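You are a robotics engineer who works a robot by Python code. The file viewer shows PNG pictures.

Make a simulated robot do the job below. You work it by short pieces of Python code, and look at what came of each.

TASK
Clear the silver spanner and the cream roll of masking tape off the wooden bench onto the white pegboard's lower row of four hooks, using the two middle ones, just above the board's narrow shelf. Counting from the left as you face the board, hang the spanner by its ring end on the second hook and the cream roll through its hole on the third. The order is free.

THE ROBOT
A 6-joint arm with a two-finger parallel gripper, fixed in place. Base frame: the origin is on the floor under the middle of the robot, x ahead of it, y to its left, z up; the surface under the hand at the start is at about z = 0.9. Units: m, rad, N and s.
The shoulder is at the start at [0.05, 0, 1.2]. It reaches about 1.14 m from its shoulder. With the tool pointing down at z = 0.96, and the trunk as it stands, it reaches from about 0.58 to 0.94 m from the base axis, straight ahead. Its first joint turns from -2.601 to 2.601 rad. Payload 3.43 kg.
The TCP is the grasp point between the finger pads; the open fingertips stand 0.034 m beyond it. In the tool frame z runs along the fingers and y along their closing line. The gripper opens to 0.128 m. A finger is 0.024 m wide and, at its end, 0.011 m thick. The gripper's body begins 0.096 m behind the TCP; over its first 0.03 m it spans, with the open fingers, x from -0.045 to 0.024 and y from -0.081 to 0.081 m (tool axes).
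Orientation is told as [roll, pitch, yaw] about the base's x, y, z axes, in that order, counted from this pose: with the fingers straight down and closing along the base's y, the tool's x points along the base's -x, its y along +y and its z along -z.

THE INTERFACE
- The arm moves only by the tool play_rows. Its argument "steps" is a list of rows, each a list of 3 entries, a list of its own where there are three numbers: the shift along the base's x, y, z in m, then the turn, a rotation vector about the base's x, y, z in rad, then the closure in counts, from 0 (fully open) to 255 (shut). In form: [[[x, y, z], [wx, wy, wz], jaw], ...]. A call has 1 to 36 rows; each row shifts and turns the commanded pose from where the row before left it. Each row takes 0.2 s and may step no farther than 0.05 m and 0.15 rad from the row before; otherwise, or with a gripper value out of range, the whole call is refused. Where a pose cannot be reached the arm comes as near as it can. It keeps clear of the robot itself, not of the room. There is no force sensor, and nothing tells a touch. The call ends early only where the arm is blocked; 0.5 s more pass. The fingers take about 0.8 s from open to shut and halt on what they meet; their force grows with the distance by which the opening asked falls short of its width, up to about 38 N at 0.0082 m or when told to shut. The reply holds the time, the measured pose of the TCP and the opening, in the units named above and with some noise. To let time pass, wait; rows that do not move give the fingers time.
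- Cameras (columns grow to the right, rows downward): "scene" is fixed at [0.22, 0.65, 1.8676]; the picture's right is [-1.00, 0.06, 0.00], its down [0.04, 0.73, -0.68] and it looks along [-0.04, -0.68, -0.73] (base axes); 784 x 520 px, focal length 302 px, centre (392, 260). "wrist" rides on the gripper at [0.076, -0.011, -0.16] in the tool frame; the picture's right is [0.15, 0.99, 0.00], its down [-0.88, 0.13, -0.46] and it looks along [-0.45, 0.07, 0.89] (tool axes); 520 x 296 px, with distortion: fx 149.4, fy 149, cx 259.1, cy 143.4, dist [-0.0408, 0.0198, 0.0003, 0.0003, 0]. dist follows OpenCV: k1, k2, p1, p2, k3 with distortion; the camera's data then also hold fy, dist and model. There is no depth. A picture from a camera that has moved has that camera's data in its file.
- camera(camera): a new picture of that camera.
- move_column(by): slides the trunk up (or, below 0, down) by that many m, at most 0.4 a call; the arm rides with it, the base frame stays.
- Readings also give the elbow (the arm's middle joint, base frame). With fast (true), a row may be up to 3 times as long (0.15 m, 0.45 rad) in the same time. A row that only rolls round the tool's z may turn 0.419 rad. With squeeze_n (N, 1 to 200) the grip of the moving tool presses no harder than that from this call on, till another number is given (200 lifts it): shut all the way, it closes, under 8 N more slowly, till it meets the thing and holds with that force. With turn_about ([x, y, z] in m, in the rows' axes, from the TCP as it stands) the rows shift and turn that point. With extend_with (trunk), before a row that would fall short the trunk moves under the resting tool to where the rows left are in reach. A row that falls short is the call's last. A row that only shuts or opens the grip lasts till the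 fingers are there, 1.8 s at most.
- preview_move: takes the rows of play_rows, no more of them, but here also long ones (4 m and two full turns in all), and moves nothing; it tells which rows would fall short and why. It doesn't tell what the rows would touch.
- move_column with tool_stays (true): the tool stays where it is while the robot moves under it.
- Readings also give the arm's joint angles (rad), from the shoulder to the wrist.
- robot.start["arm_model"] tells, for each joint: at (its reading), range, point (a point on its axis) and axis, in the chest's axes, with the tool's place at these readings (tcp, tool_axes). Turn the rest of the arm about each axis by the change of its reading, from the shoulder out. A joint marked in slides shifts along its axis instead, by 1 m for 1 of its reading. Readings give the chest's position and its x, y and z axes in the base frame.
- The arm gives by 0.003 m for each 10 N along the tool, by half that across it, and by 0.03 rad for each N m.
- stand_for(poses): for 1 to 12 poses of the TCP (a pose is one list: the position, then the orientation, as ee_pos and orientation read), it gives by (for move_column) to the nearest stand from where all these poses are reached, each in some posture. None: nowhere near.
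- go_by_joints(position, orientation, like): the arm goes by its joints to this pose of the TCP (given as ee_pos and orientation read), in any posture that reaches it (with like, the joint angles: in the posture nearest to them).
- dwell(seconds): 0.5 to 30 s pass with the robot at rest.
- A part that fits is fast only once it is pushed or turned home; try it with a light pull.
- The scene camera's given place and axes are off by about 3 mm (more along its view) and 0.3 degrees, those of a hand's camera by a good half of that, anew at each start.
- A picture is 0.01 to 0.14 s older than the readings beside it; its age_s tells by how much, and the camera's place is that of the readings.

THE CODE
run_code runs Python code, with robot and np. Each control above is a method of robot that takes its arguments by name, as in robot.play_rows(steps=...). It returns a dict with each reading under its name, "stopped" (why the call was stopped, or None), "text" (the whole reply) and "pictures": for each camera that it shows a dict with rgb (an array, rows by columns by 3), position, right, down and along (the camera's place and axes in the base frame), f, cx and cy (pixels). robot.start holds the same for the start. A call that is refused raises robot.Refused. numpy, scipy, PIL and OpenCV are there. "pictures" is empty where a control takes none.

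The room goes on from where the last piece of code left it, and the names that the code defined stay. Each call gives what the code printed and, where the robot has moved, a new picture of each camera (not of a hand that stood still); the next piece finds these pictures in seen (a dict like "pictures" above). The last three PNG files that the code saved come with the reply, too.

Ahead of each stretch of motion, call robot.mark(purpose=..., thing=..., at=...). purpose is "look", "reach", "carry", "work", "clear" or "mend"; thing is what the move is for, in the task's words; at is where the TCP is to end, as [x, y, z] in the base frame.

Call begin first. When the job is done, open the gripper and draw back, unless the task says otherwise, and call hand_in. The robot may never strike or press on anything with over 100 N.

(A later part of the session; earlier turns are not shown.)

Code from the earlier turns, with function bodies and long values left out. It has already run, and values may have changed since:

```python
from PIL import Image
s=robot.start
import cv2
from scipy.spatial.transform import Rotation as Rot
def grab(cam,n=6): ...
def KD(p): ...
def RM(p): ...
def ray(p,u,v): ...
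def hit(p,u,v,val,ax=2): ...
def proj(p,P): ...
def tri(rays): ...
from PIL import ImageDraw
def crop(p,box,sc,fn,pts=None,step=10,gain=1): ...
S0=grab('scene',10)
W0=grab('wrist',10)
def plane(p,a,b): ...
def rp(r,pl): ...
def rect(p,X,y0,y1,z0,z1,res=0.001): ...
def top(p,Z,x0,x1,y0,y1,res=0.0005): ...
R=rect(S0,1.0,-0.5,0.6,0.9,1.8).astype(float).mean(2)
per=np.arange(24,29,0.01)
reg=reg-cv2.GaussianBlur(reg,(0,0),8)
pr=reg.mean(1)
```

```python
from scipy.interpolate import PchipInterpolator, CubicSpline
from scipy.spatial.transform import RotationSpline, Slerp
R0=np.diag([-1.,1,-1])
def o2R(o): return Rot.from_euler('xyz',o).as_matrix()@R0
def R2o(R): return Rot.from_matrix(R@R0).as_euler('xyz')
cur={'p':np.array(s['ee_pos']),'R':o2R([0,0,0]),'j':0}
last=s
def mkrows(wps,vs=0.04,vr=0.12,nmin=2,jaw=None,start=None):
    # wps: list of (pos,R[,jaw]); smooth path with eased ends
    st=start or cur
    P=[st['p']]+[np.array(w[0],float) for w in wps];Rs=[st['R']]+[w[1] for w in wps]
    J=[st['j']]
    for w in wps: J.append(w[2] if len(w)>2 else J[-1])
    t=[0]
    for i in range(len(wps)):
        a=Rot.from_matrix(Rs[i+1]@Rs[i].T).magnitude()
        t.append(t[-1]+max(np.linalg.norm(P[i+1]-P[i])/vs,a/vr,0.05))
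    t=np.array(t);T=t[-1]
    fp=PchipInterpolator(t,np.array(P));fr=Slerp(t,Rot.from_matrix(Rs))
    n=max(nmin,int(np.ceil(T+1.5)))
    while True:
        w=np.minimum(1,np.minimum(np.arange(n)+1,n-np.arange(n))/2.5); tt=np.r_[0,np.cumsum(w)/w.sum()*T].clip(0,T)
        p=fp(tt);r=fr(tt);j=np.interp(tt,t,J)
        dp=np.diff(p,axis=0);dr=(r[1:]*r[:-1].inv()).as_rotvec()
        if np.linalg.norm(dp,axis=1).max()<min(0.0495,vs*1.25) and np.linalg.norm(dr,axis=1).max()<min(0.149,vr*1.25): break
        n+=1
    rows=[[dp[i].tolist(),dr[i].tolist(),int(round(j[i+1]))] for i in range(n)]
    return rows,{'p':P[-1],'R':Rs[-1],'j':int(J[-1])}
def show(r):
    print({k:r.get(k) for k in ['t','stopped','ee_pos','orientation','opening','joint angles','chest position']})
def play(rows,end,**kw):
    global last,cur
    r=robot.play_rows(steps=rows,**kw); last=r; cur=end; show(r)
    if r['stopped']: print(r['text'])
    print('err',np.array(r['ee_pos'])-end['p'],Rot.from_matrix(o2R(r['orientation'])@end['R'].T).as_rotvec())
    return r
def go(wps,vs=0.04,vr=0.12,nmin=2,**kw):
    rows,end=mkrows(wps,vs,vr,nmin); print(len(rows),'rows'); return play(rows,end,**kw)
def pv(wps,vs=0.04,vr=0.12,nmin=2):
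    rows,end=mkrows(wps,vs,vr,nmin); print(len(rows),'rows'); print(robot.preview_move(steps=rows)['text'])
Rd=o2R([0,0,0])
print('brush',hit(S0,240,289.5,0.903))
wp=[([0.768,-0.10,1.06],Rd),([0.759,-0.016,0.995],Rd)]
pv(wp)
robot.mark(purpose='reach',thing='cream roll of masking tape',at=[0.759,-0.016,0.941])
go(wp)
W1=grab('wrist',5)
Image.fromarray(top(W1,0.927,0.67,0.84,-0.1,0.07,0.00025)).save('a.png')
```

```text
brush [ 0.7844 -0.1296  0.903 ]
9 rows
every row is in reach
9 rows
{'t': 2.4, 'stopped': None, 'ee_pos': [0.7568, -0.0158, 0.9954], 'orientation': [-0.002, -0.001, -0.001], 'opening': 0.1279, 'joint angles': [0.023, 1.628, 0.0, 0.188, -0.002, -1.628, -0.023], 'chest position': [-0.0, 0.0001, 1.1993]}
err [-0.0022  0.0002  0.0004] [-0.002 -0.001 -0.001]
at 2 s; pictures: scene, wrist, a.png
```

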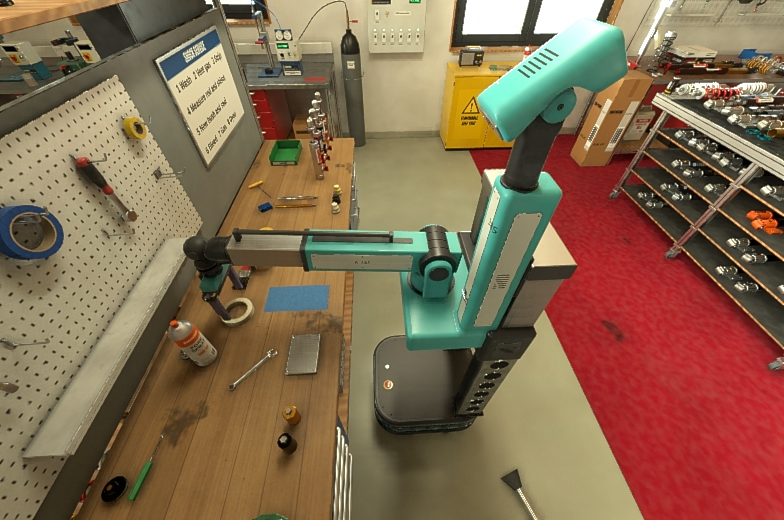

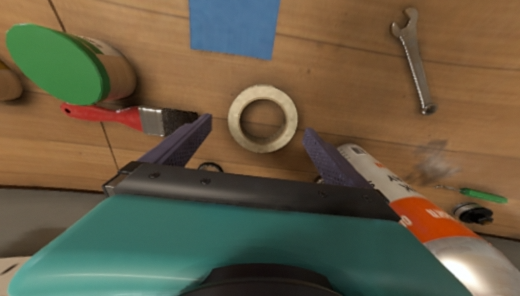

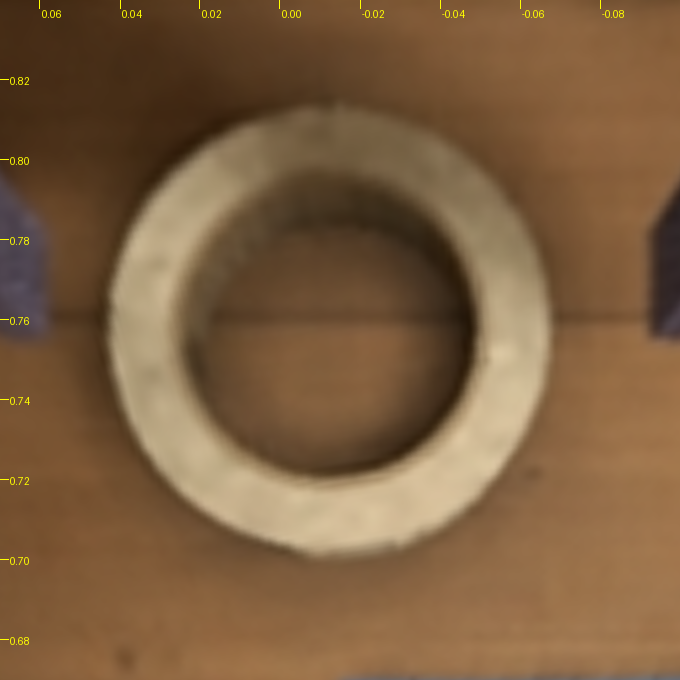

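```python
print({k:v for k,v in W1.items() if k!='rgb'})
def tool_of(r): return np.array(r['ee_pos']),o2R(r['orientation'])
rs=[robot.camera(camera='wrist') for i in range(10)]
print(rs[0].keys()); print(rs[0]['text'])
for r in rs[:5]: print(r.get('ee_pos'),r.get('orientation'),r['pictures']['wrist']['position'])
p1,R1=tool_of(last)
print('cam in tool',R1.T@(W1['position']-p1), R1.T@RM(W1))
tips=[p1+R1@np.array([x,y,0.034]) for x in(-.012,.012) for y in(-.064,.064,-.075,.075)]
crop(W1,(180,80,340,170),9,'a.png',proj(W1,tips))
crop(W1,(370,0,460,125),10,'b.png')
crop(W1,(180,20,290,70),10,'c.png')
```

```text
{'position': array([ 0.6815, -0.0283,  1.153 ]), 'right': array([-0.1451,  0.9895, -0.0013]), 'down': array([0.8809, 0.1297, 0.4552]), 'along': array([ 0.4506,  0.0649, -0.8904]), 'f': 149.4, 'cx': 259.1, 'cy': 143.4, 'fy': 149.0, 'dist': array([-0.0408,  0.0198,  0.0003,  0.0003,  0.    ]), 'model': 'radial', 'age_s': 0.112}
dict_keys(['stopped', 'text', 'taken', 'pictures'])
taken
None None [ 0.6815 -0.0283  1.153 ]
None None [ 0.6815 -0.0283  1.153 ]
None None [ 0.6815 -0.0283  1.153 ]
None None [ 0.6815 -0.0283  1.153 ]
None None [ 0.6815 -0.0283  1.153 ]
cam in tool [ 0.0751 -0.0129 -0.1576] [[ 0.146  -0.8812 -0.4496]
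 [ 0.9893  0.1297  0.0671]
 [-0.0008 -0.4546  0.8907]]
at 2 s; pictures: a.png, b.png, c.png
```

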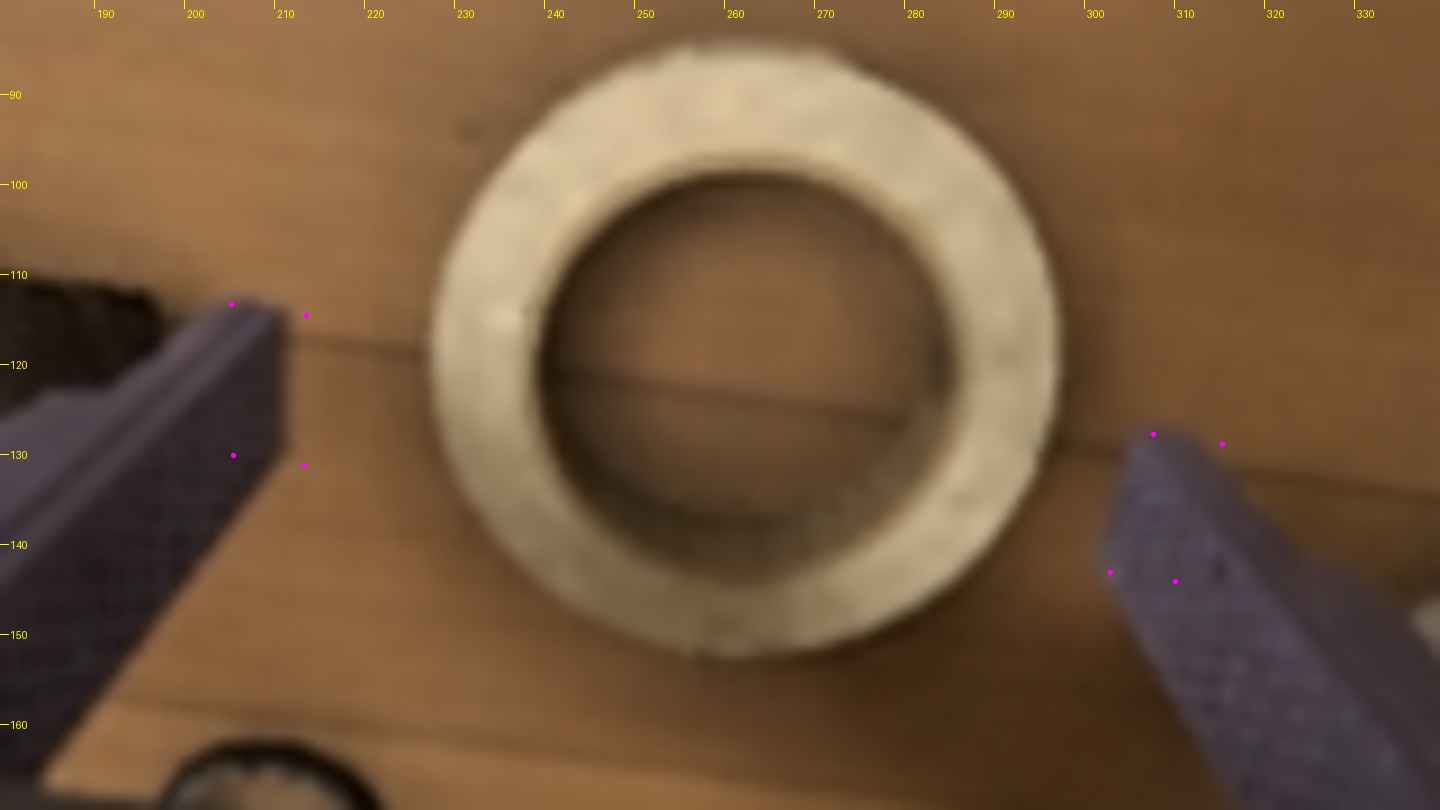

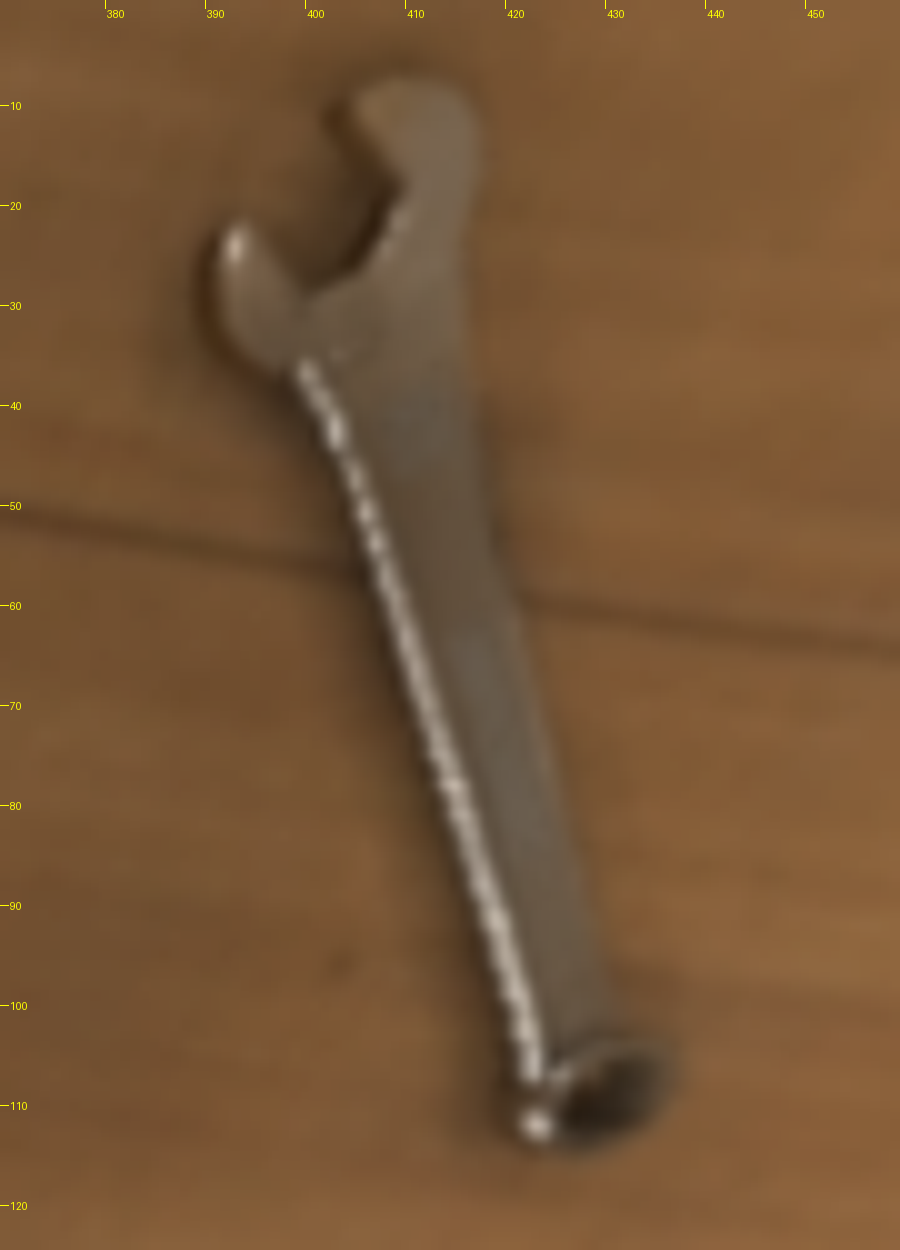

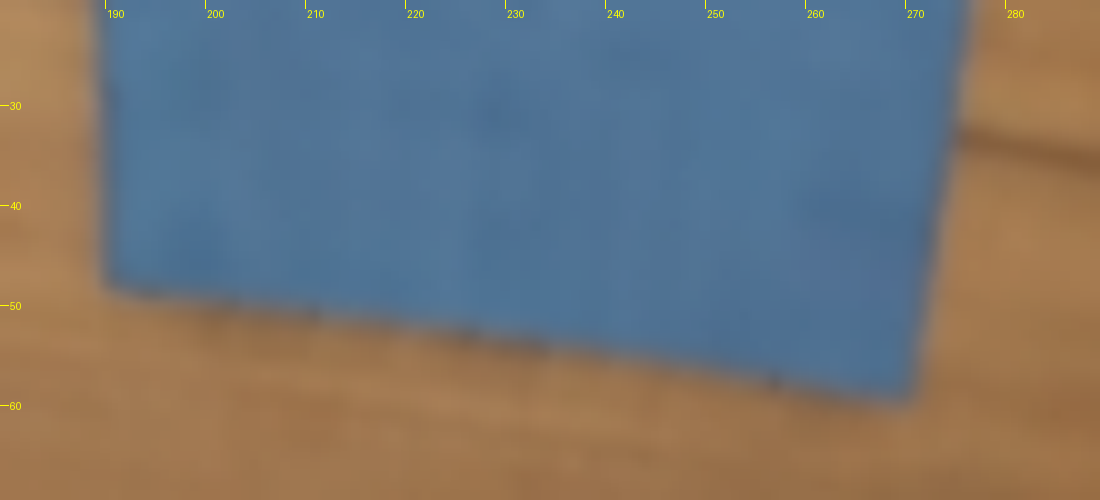

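```python
print(tri([ray(W1,271,60.2),ray(W0,372.3,68.6)]),tri([ray(W1,189.8,48.6),ray(W0,321.7,60.3)]))
print('spot',tri([ray(W1,403.3,95.8),ray(W0,460,91.5)]),tri([ray(W1,231.5,94.5),ray(W0,394.8,75.7)]))
print('ring',tri([ray(W1,429.3,109.3),ray(W0,479.3,100.3)]),tri([ray(W1,429.3,109.3),ray(S0,230.8,386.3)]))
print('tape',tri([ray(W1,262,119.5),ray(W0,361.5,109)]))
pv([([0.7595,-0.0115,0.942],Rd)])
```

```text
(array([ 0.6681, -0.0124,  0.8972]), [0.0003, 0.0003]) (array([ 0.67  , -0.1332,  0.8979]), [0.0002, 0.0002])
spot (array([0.6864, 0.2157, 0.8985]), [0.0, 0.0]) (array([ 0.6948, -0.0516,  1.0197]), [0.0109, 0.0109])
ring (array([0.7004, 0.2693, 0.9013]), [0.0005, 0.0005]) (array([0.7009, 0.2612, 0.9089]), [0.0007, 0.0007])
tape (array([ 0.7556, -0.013 ,  0.9216]), [0.0006, 0.0006])
3 rows
every row is in reach
at 2 s; pictures: scene, wrist
```

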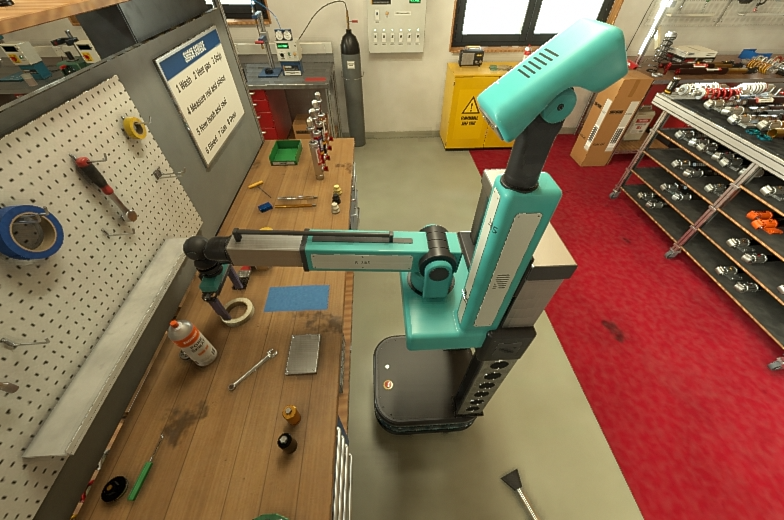

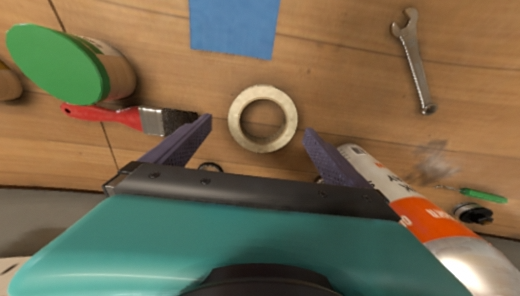

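```python
go([([0.7602,-0.0108,0.975],Rd),([0.7602,-0.0105,0.939],Rd)],vs=0.025)
r=robot.play_rows(steps=[[[0,0,0],[0,0,0],255]],squeeze_n=25); last=r; show(r); cur['j']=255
W2=grab('wrist',5)
print(W2['position'])
crop(W2,(180,60,340,190),8,'a.png')
```

```text
4 rows
{'t': 3.5, 'stopped': None, 'ee_pos': [0.7593, -0.0098, 0.9378], 'orientation': [0.0, -0.001, -0.001], 'opening': 0.1279, 'joint angles': [0.014, 1.55, 0.0, 0.19, 0.0, -1.55, -0.014], 'chest position': [0.0001, 0.0002, 1.1993]}
err [-0.0009  0.0007 -0.0012] [-0.    -0.001 -0.001]
{'t': 4.7, 'stopped': None, 'ee_pos': [0.7589, -0.0103, 0.9376], 'orientation': [0.002, -0.001, -0.001], 'opening': 0.1114, 'joint angles': [0.016, 1.548, 0.0, 0.188, 0.002, -1.55, -0.016], 'chest position': [-0.0, 0.0003, 1.1992]}
[ 0.683  -0.0231  1.0975]
at 5 s; pictures: scene, wrist, a.png
```

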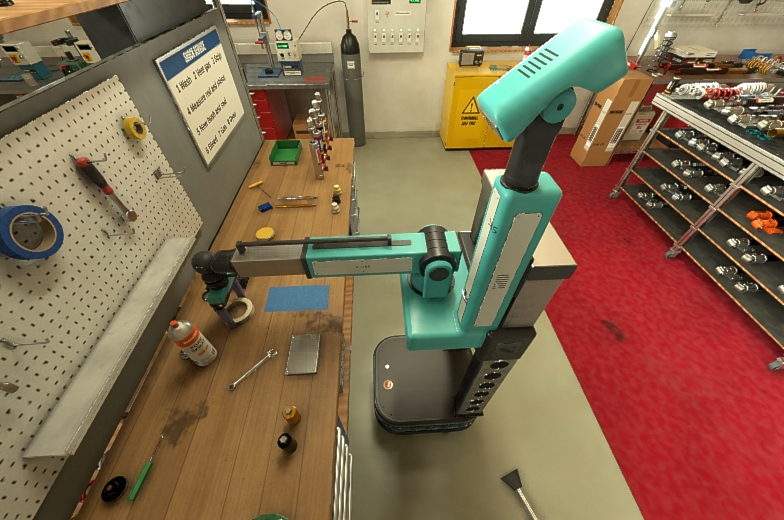

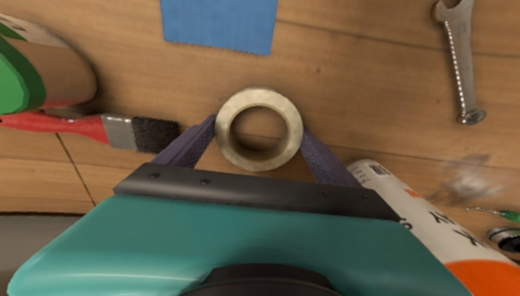

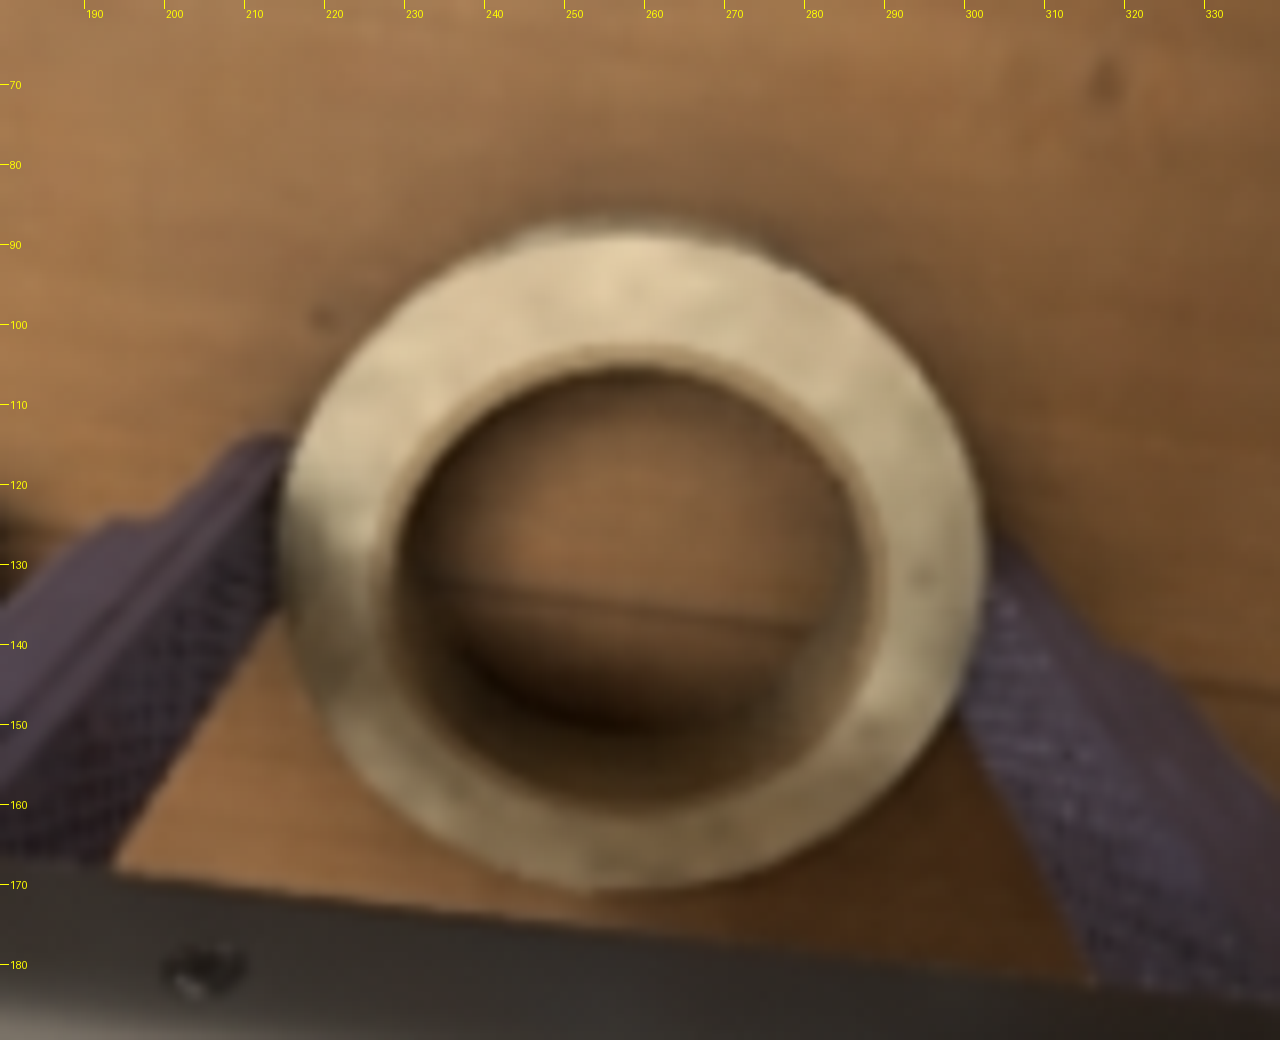

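```python
def Rp(deg,yaw=0): return o2R([0,-np.radians(deg),np.radians(yaw)])
wp=[([0.760,-0.0105,0.99],Rd),([0.765,-0.012,1.15],Rp(40)),([0.785,-0.013,1.265],Rp(70)),([0.812,-0.013,1.315],Rp(86))]
pv(wp,0.04,0.12)
robot.mark(purpose='carry',thing='cream roll of masking tape',at=[0.91,-0.013,1.275])
go(wp,0.04,0.12)
W3=grab('wrist',6); S3=grab('scene',4)
print(W3['position'])
crop(W3,(180,60,340,190),8,'a.png')
crop(W3,(0,0,520,296),3,'b.png',step=20)
```

```text
16 rows
every row is in reach
16 rows
{'t': 8.3, 'stopped': None, 'ee_pos': [0.8111, -0.0118, 1.3159], 'orientation': [-0.021, -1.499, 0.022], 'opening': 0.1114, 'joint angles': [0.026, 1.824, 0.0, 0.014, 0.087, -0.326, -0.086], 'chest position': [0.0001, 0.0003, 1.1993]}
err [-0.0009  0.0012  0.0009] [-0.0015  0.002   0.0011]
[ 0.6468 -0.0255  1.252 ]
at 8 s; pictures: scene, wrist, a.png, b.png
```

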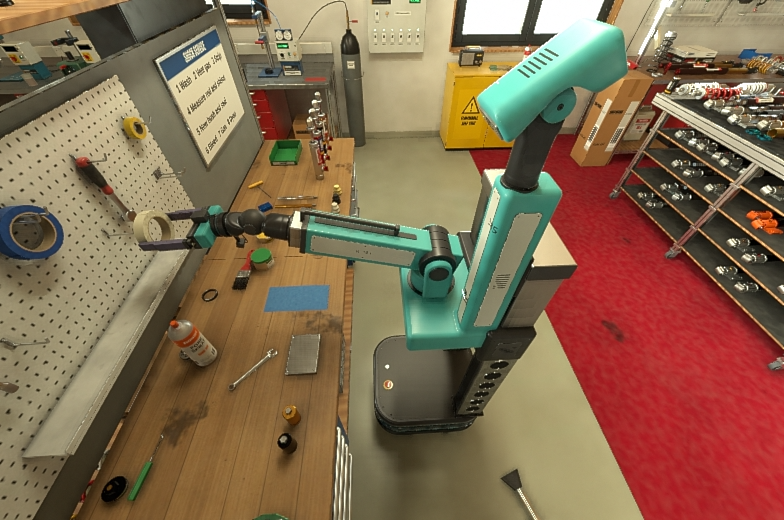

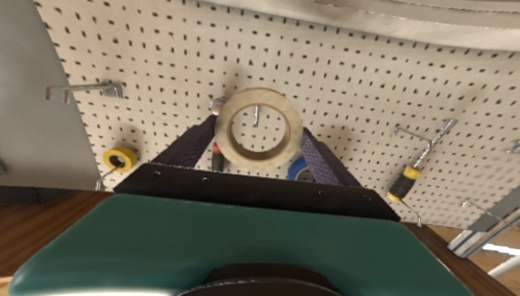

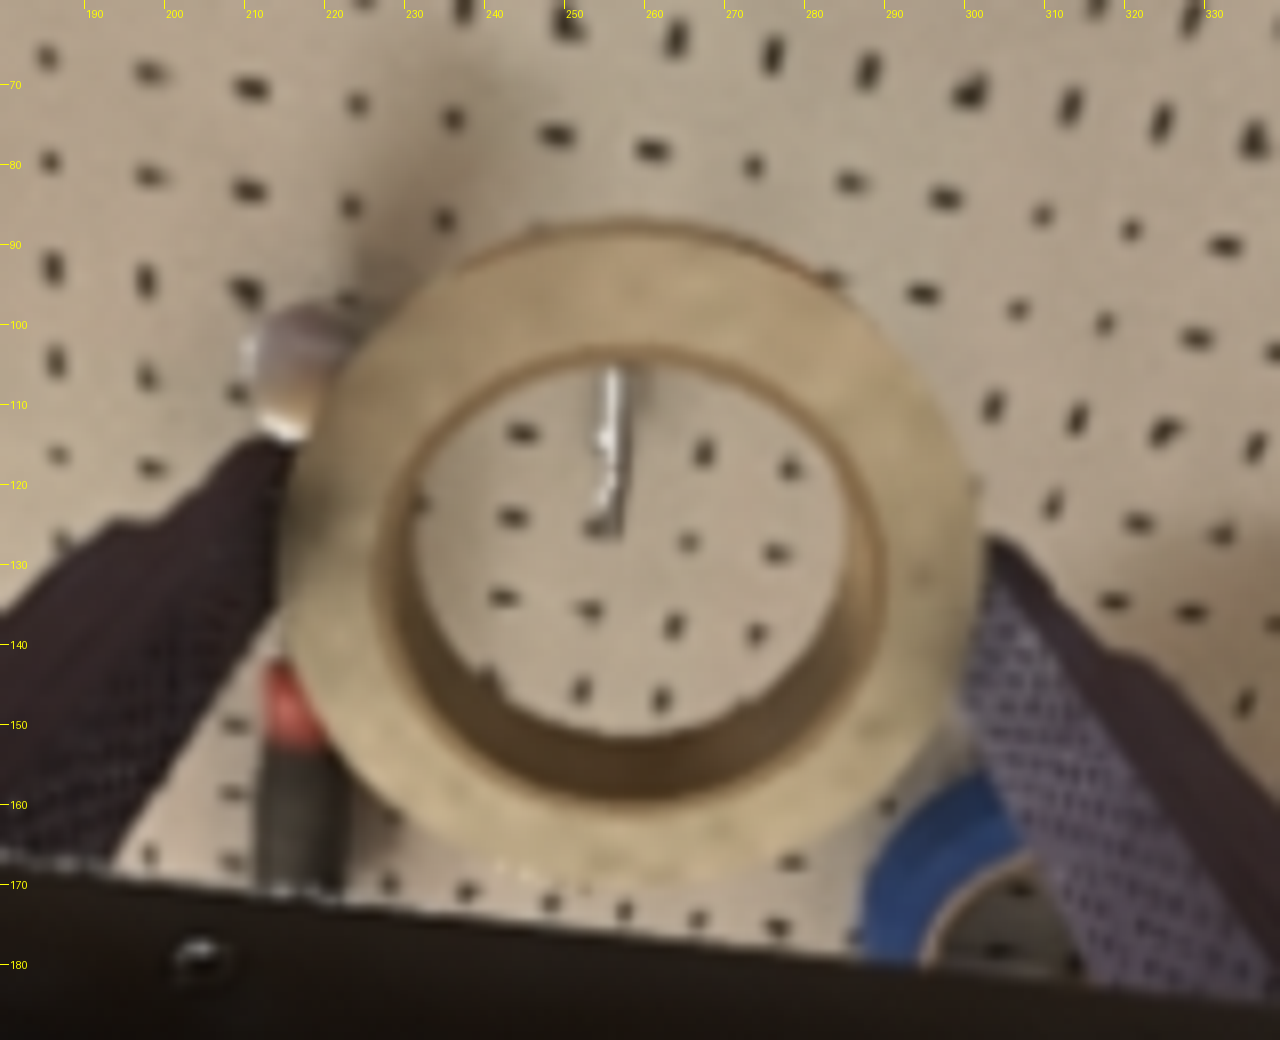

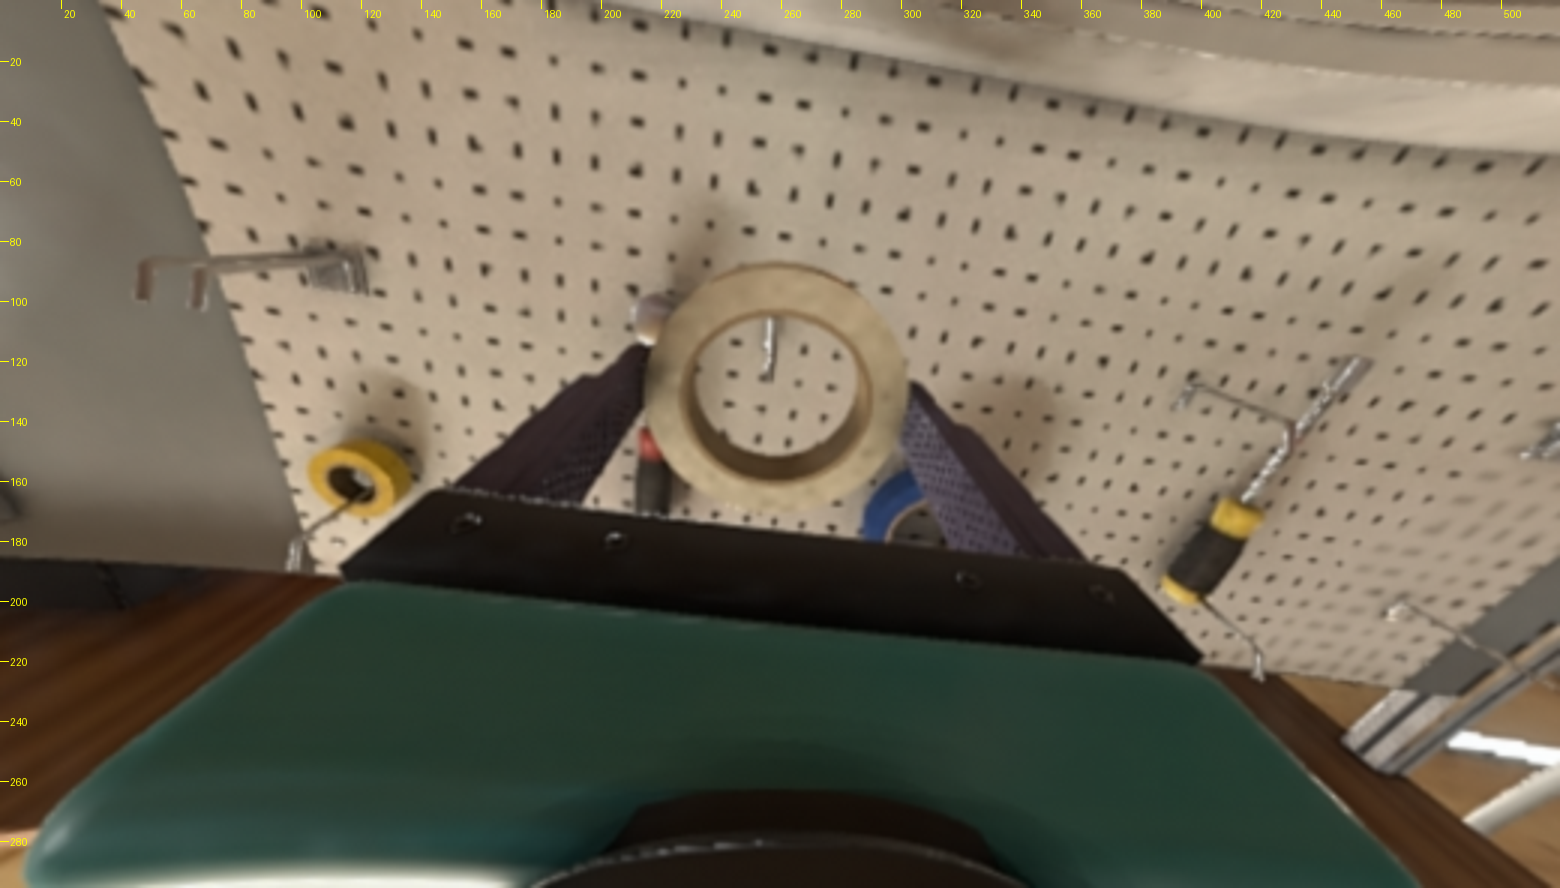

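```python
def rectl(p,X,y0,y1,z0,z1,res=0.001):
    im=Image.fromarray(rect(p,X,y0,y1,z0,z1,res));d=ImageDraw.Draw(im)
    st=0.05 if res>0.0004 else 0.01
    for y in np.arange(np.ceil(y0/st)*st,y1,st):
        u=(y1-y)/res; d.line([u,0,u,8],fill=(255,255,0)); d.text((u+2,8),'%.2f'%y,fill=(255,0,0))
    for z in np.arange(np.ceil(z0/st)*st,z1,st):
        v=(z1-z)/res; d.line([0,v,8,v],fill=(255,255,0)); d.text((10,v-5),'%.2f'%z,fill=(255,0,0))
    return np.array(im)
Image.fromarray(np.vstack([rectl(p,0.97,-0.42,0.55,1.1,1.5,0.0007) for p in (S0,W3)])).save('a.png')
crop(W3,(375,105,475,205),12,'b.png')
print('tip3',tri([ray(W3,255.3,126),ray(S0,132.7,228.3)]))
print('ratchet',tri([ray(W3,218,107),ray(S0,131.8,215.7)]))
print('tip2',tri([ray(W3,429.5,149),ray(S0,46,338.3)]))
print('bend2',tri([ray(W3,430.5,142),ray(S0,48.5,341.5)]))
print('base2',tri([ray(W3,397,126.5),ray(S0,14,344.3)]))
print('chisel',tri([ray(W3,453,120),ray(S0,16,389)]))
```

```text
tip3 (array([ 0.8902, -0.0193,  1.3243]), [0.0015, 0.0015])
ratchet (array([ 0.9393, -0.0944,  1.311 ]), [0.0014, 0.0014])
tip2 (array([0.8915, 0.31  , 1.3208]), [0.0005, 0.0005])
bend2 (array([0.8965, 0.3101, 1.3084]), [0.0004, 0.0004])
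base2 (array([0.9706, 0.3083, 1.3007]), [0.0011, 0.0011])
chisel (array([0.9408, 0.3852, 1.2657]), [0.001, 0.001])
at 8 s; pictures: a.png, b.png
```

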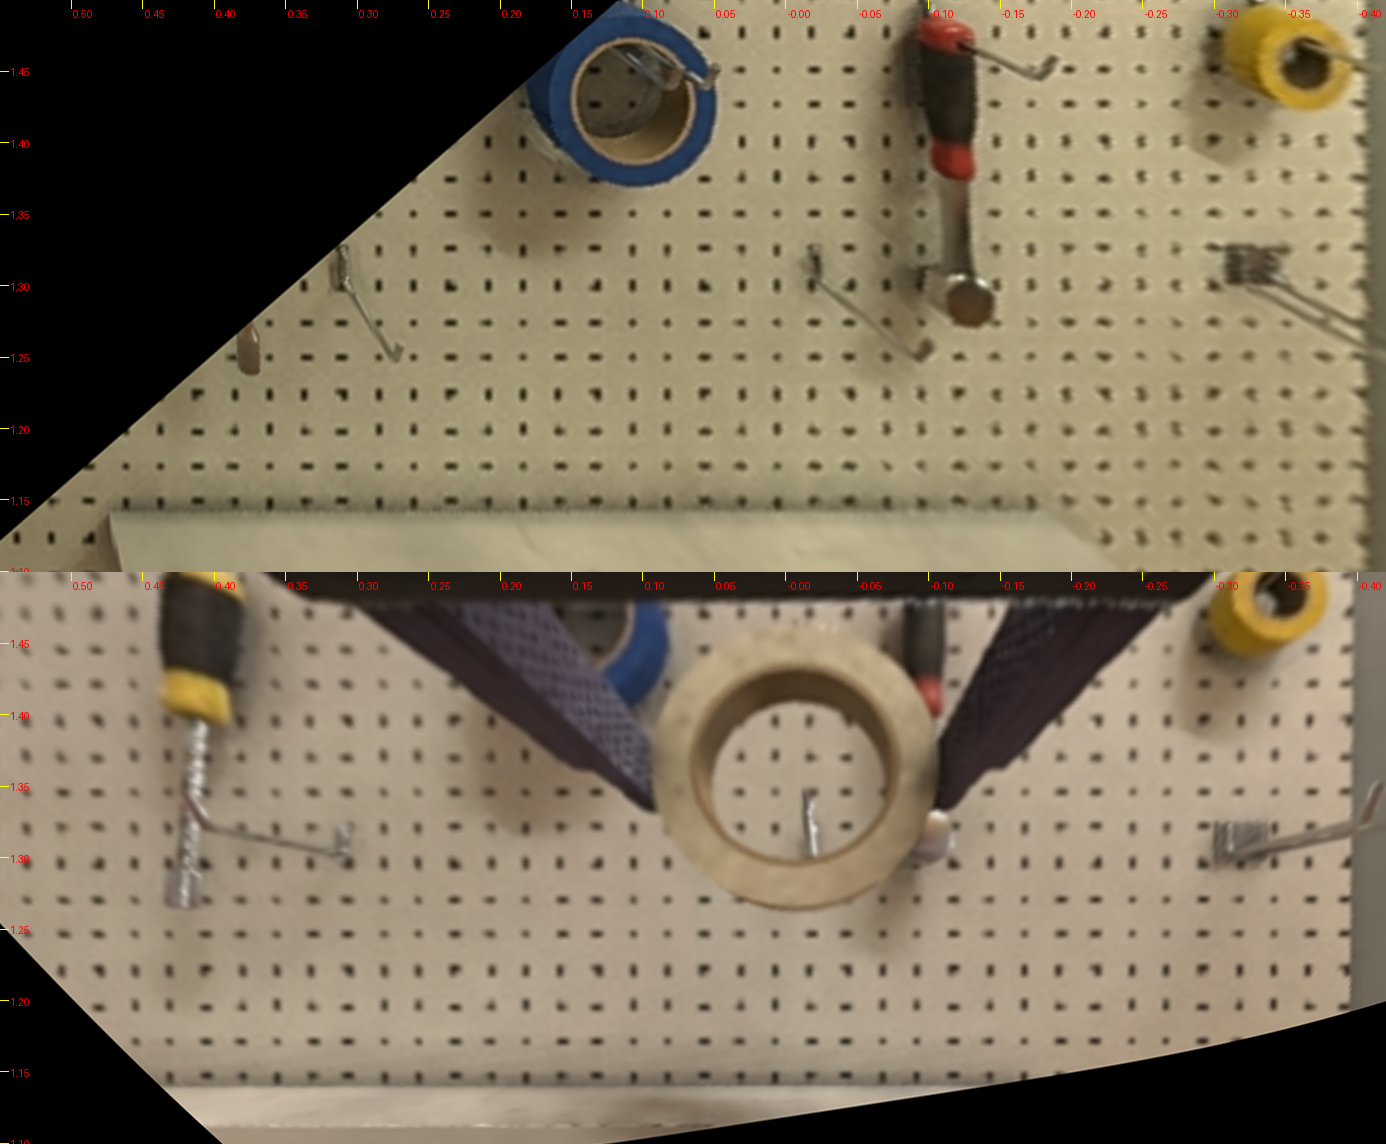

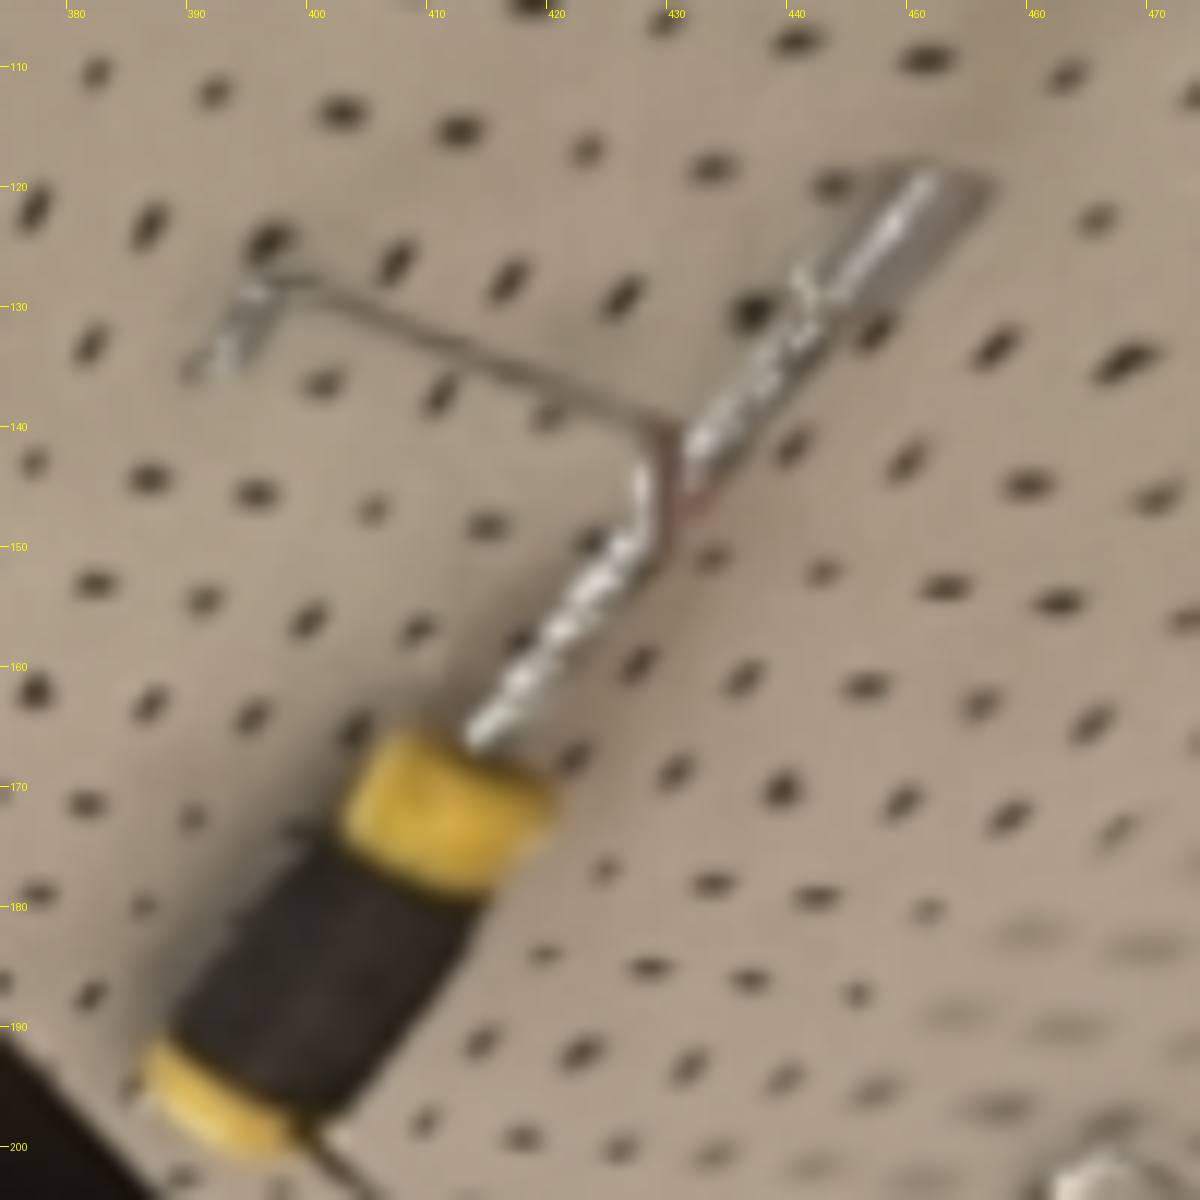

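```python
pts=np.array([hit(W2,u,v,0.923)[:2] for u,v in [(214.3,128),(303,130),(258,88.5),(258,170.5),(226.5,101),(290,101),(228,159.5),(288,160)]])
A=np.c_[2*pts,np.ones(len(pts))];c=np.linalg.lstsq(A,(pts**2).sum(1),rcond=None)[0];print(c[:2],np.sqrt(c[2]+c[0]**2+c[1]**2))
Rh=Rp(86);off=-0.027*Rh[:,2]
wp=[(np.array(q)+off,Rh) for q in [(0.895,-0.016,1.308),(0.914,-0.016,1.297),(0.928,-0.016,1.281),(0.937,-0.016,1.271)]]
pv(wp,0.02)
go(wp,0.02)
W4=grab('wrist',6); S4=grab('scene',4)
print(W4['position'])
crop(W4,(180,60,340,190),8,'a.png')
crop(S4,(80,190,200,290),9,'b.png')
```

```text
[ 0.7597 -0.0124] 0.056363355002039955
8 rows
every row is in reach
8 rows
{'t': 10.3, 'stopped': None, 'ee_pos': [0.9084, -0.0157, 1.2733], 'orientation': [-0.025, -1.498, 0.028], 'opening': 0.1114, 'joint angles': [0.028, 1.719, 0.0, 0.101, 0.133, -0.222, -0.133], 'chest position': [0.0002, 0.0003, 1.1992]}
err [-0.0017  0.0003  0.0004] [-0.0018  0.003   0.0031]
[ 0.7433 -0.0292  1.2093]
at 10 s; pictures: scene, wrist, a.png, b.png
```

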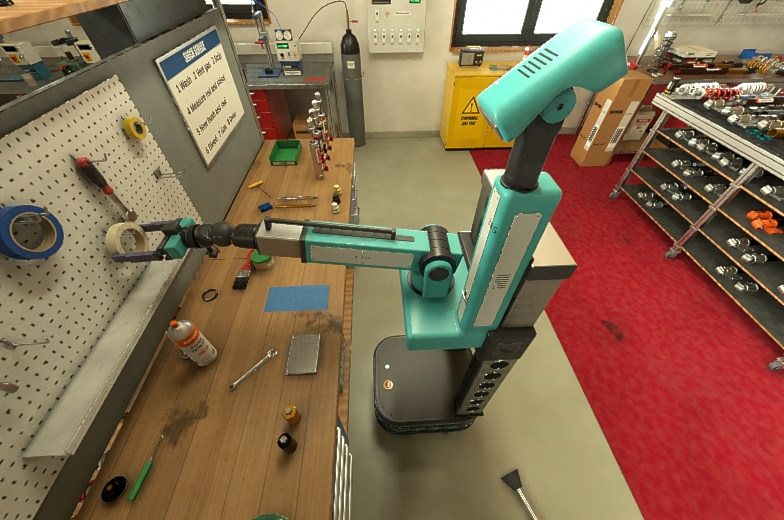

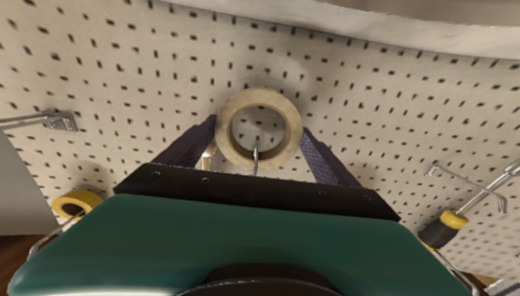

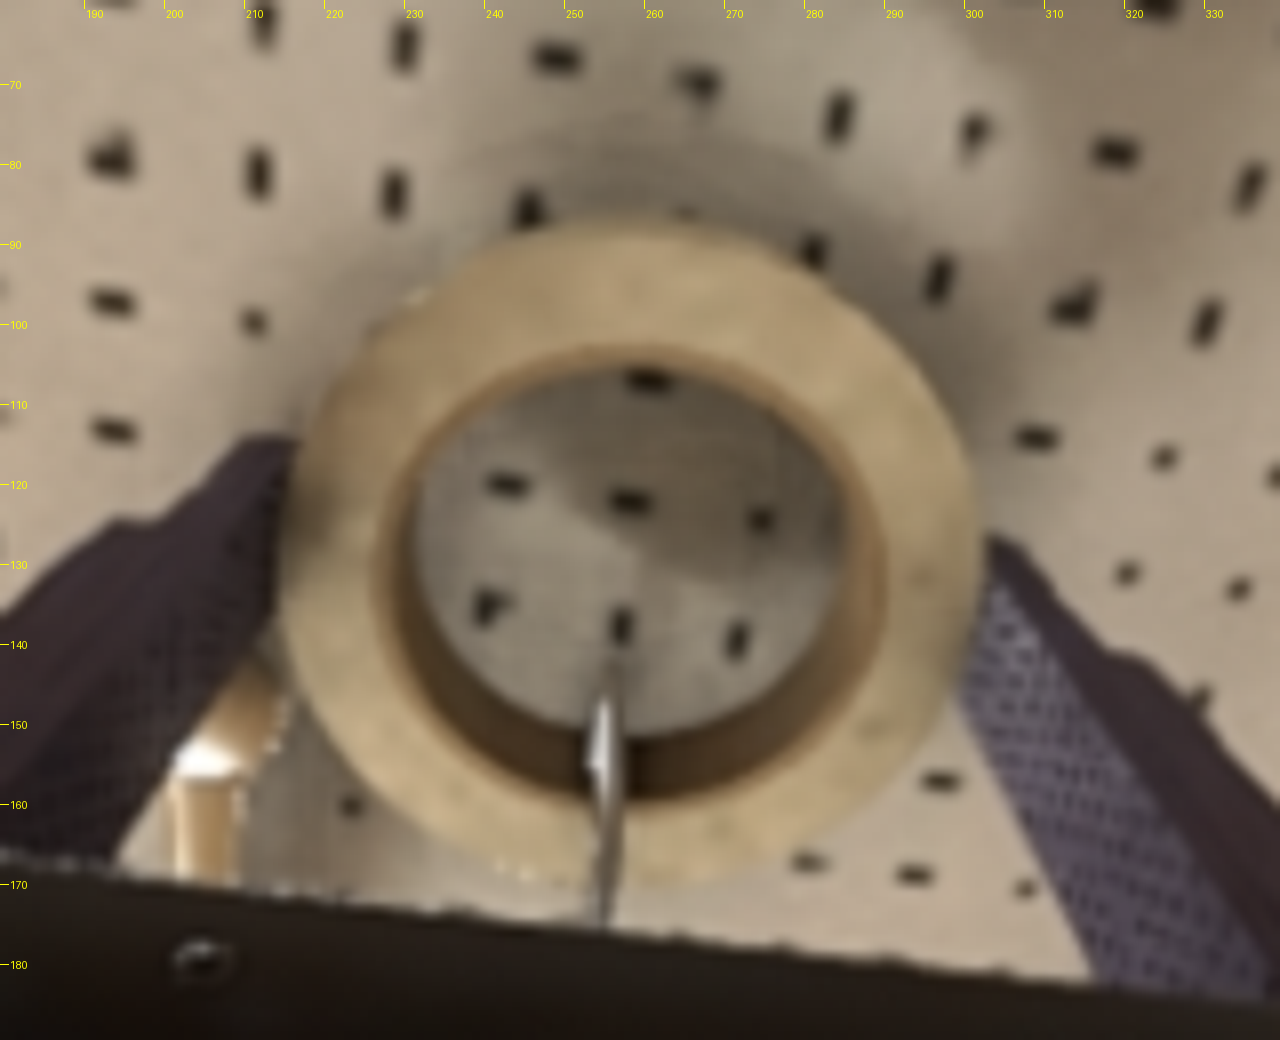

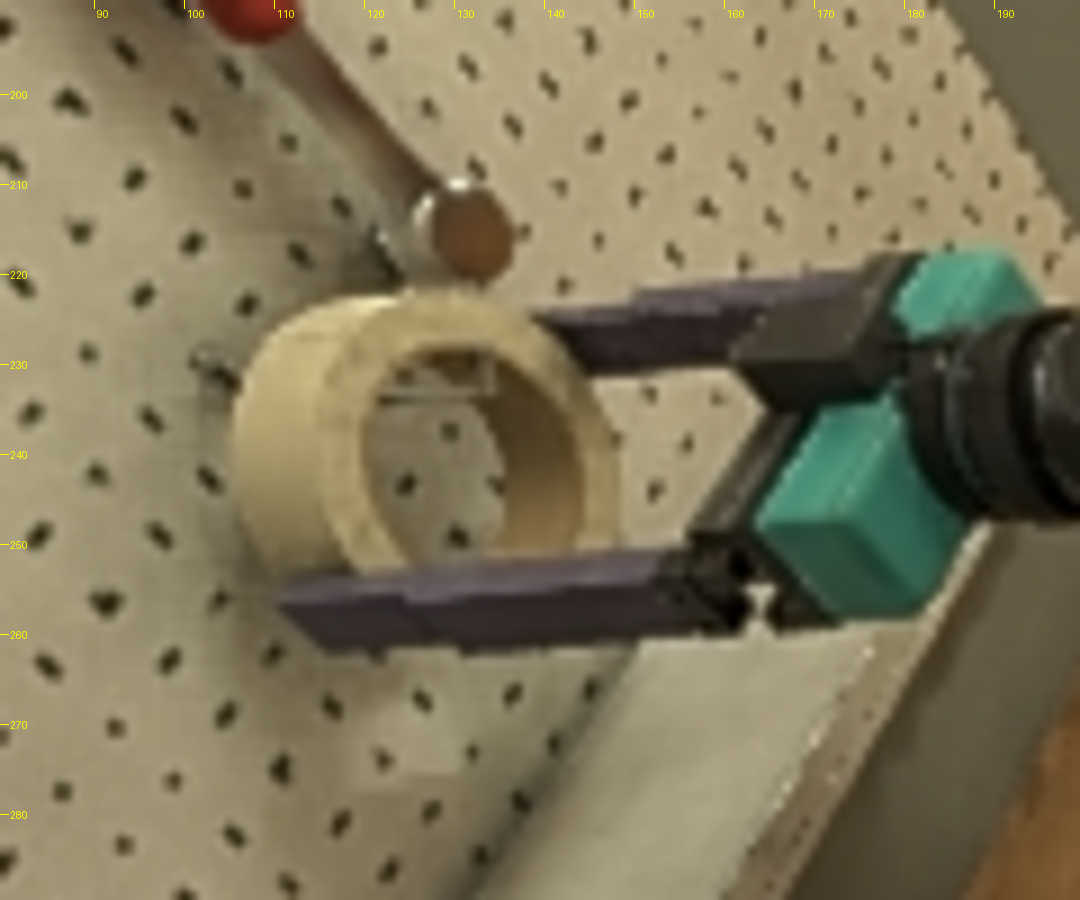

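```python
crop(W4,(420,145,520,225),14,'a.png')
crop(S0,(0,325,60,360),22,'b.png',step=5)
Image.fromarray(np.hstack([top(p,0.904,0.56,0.74,0.12,0.30,0.00025) for p in (W1,W2)])).save('c.png')
```

```text
at 10 s; pictures: a.png, b.png, c.png
```

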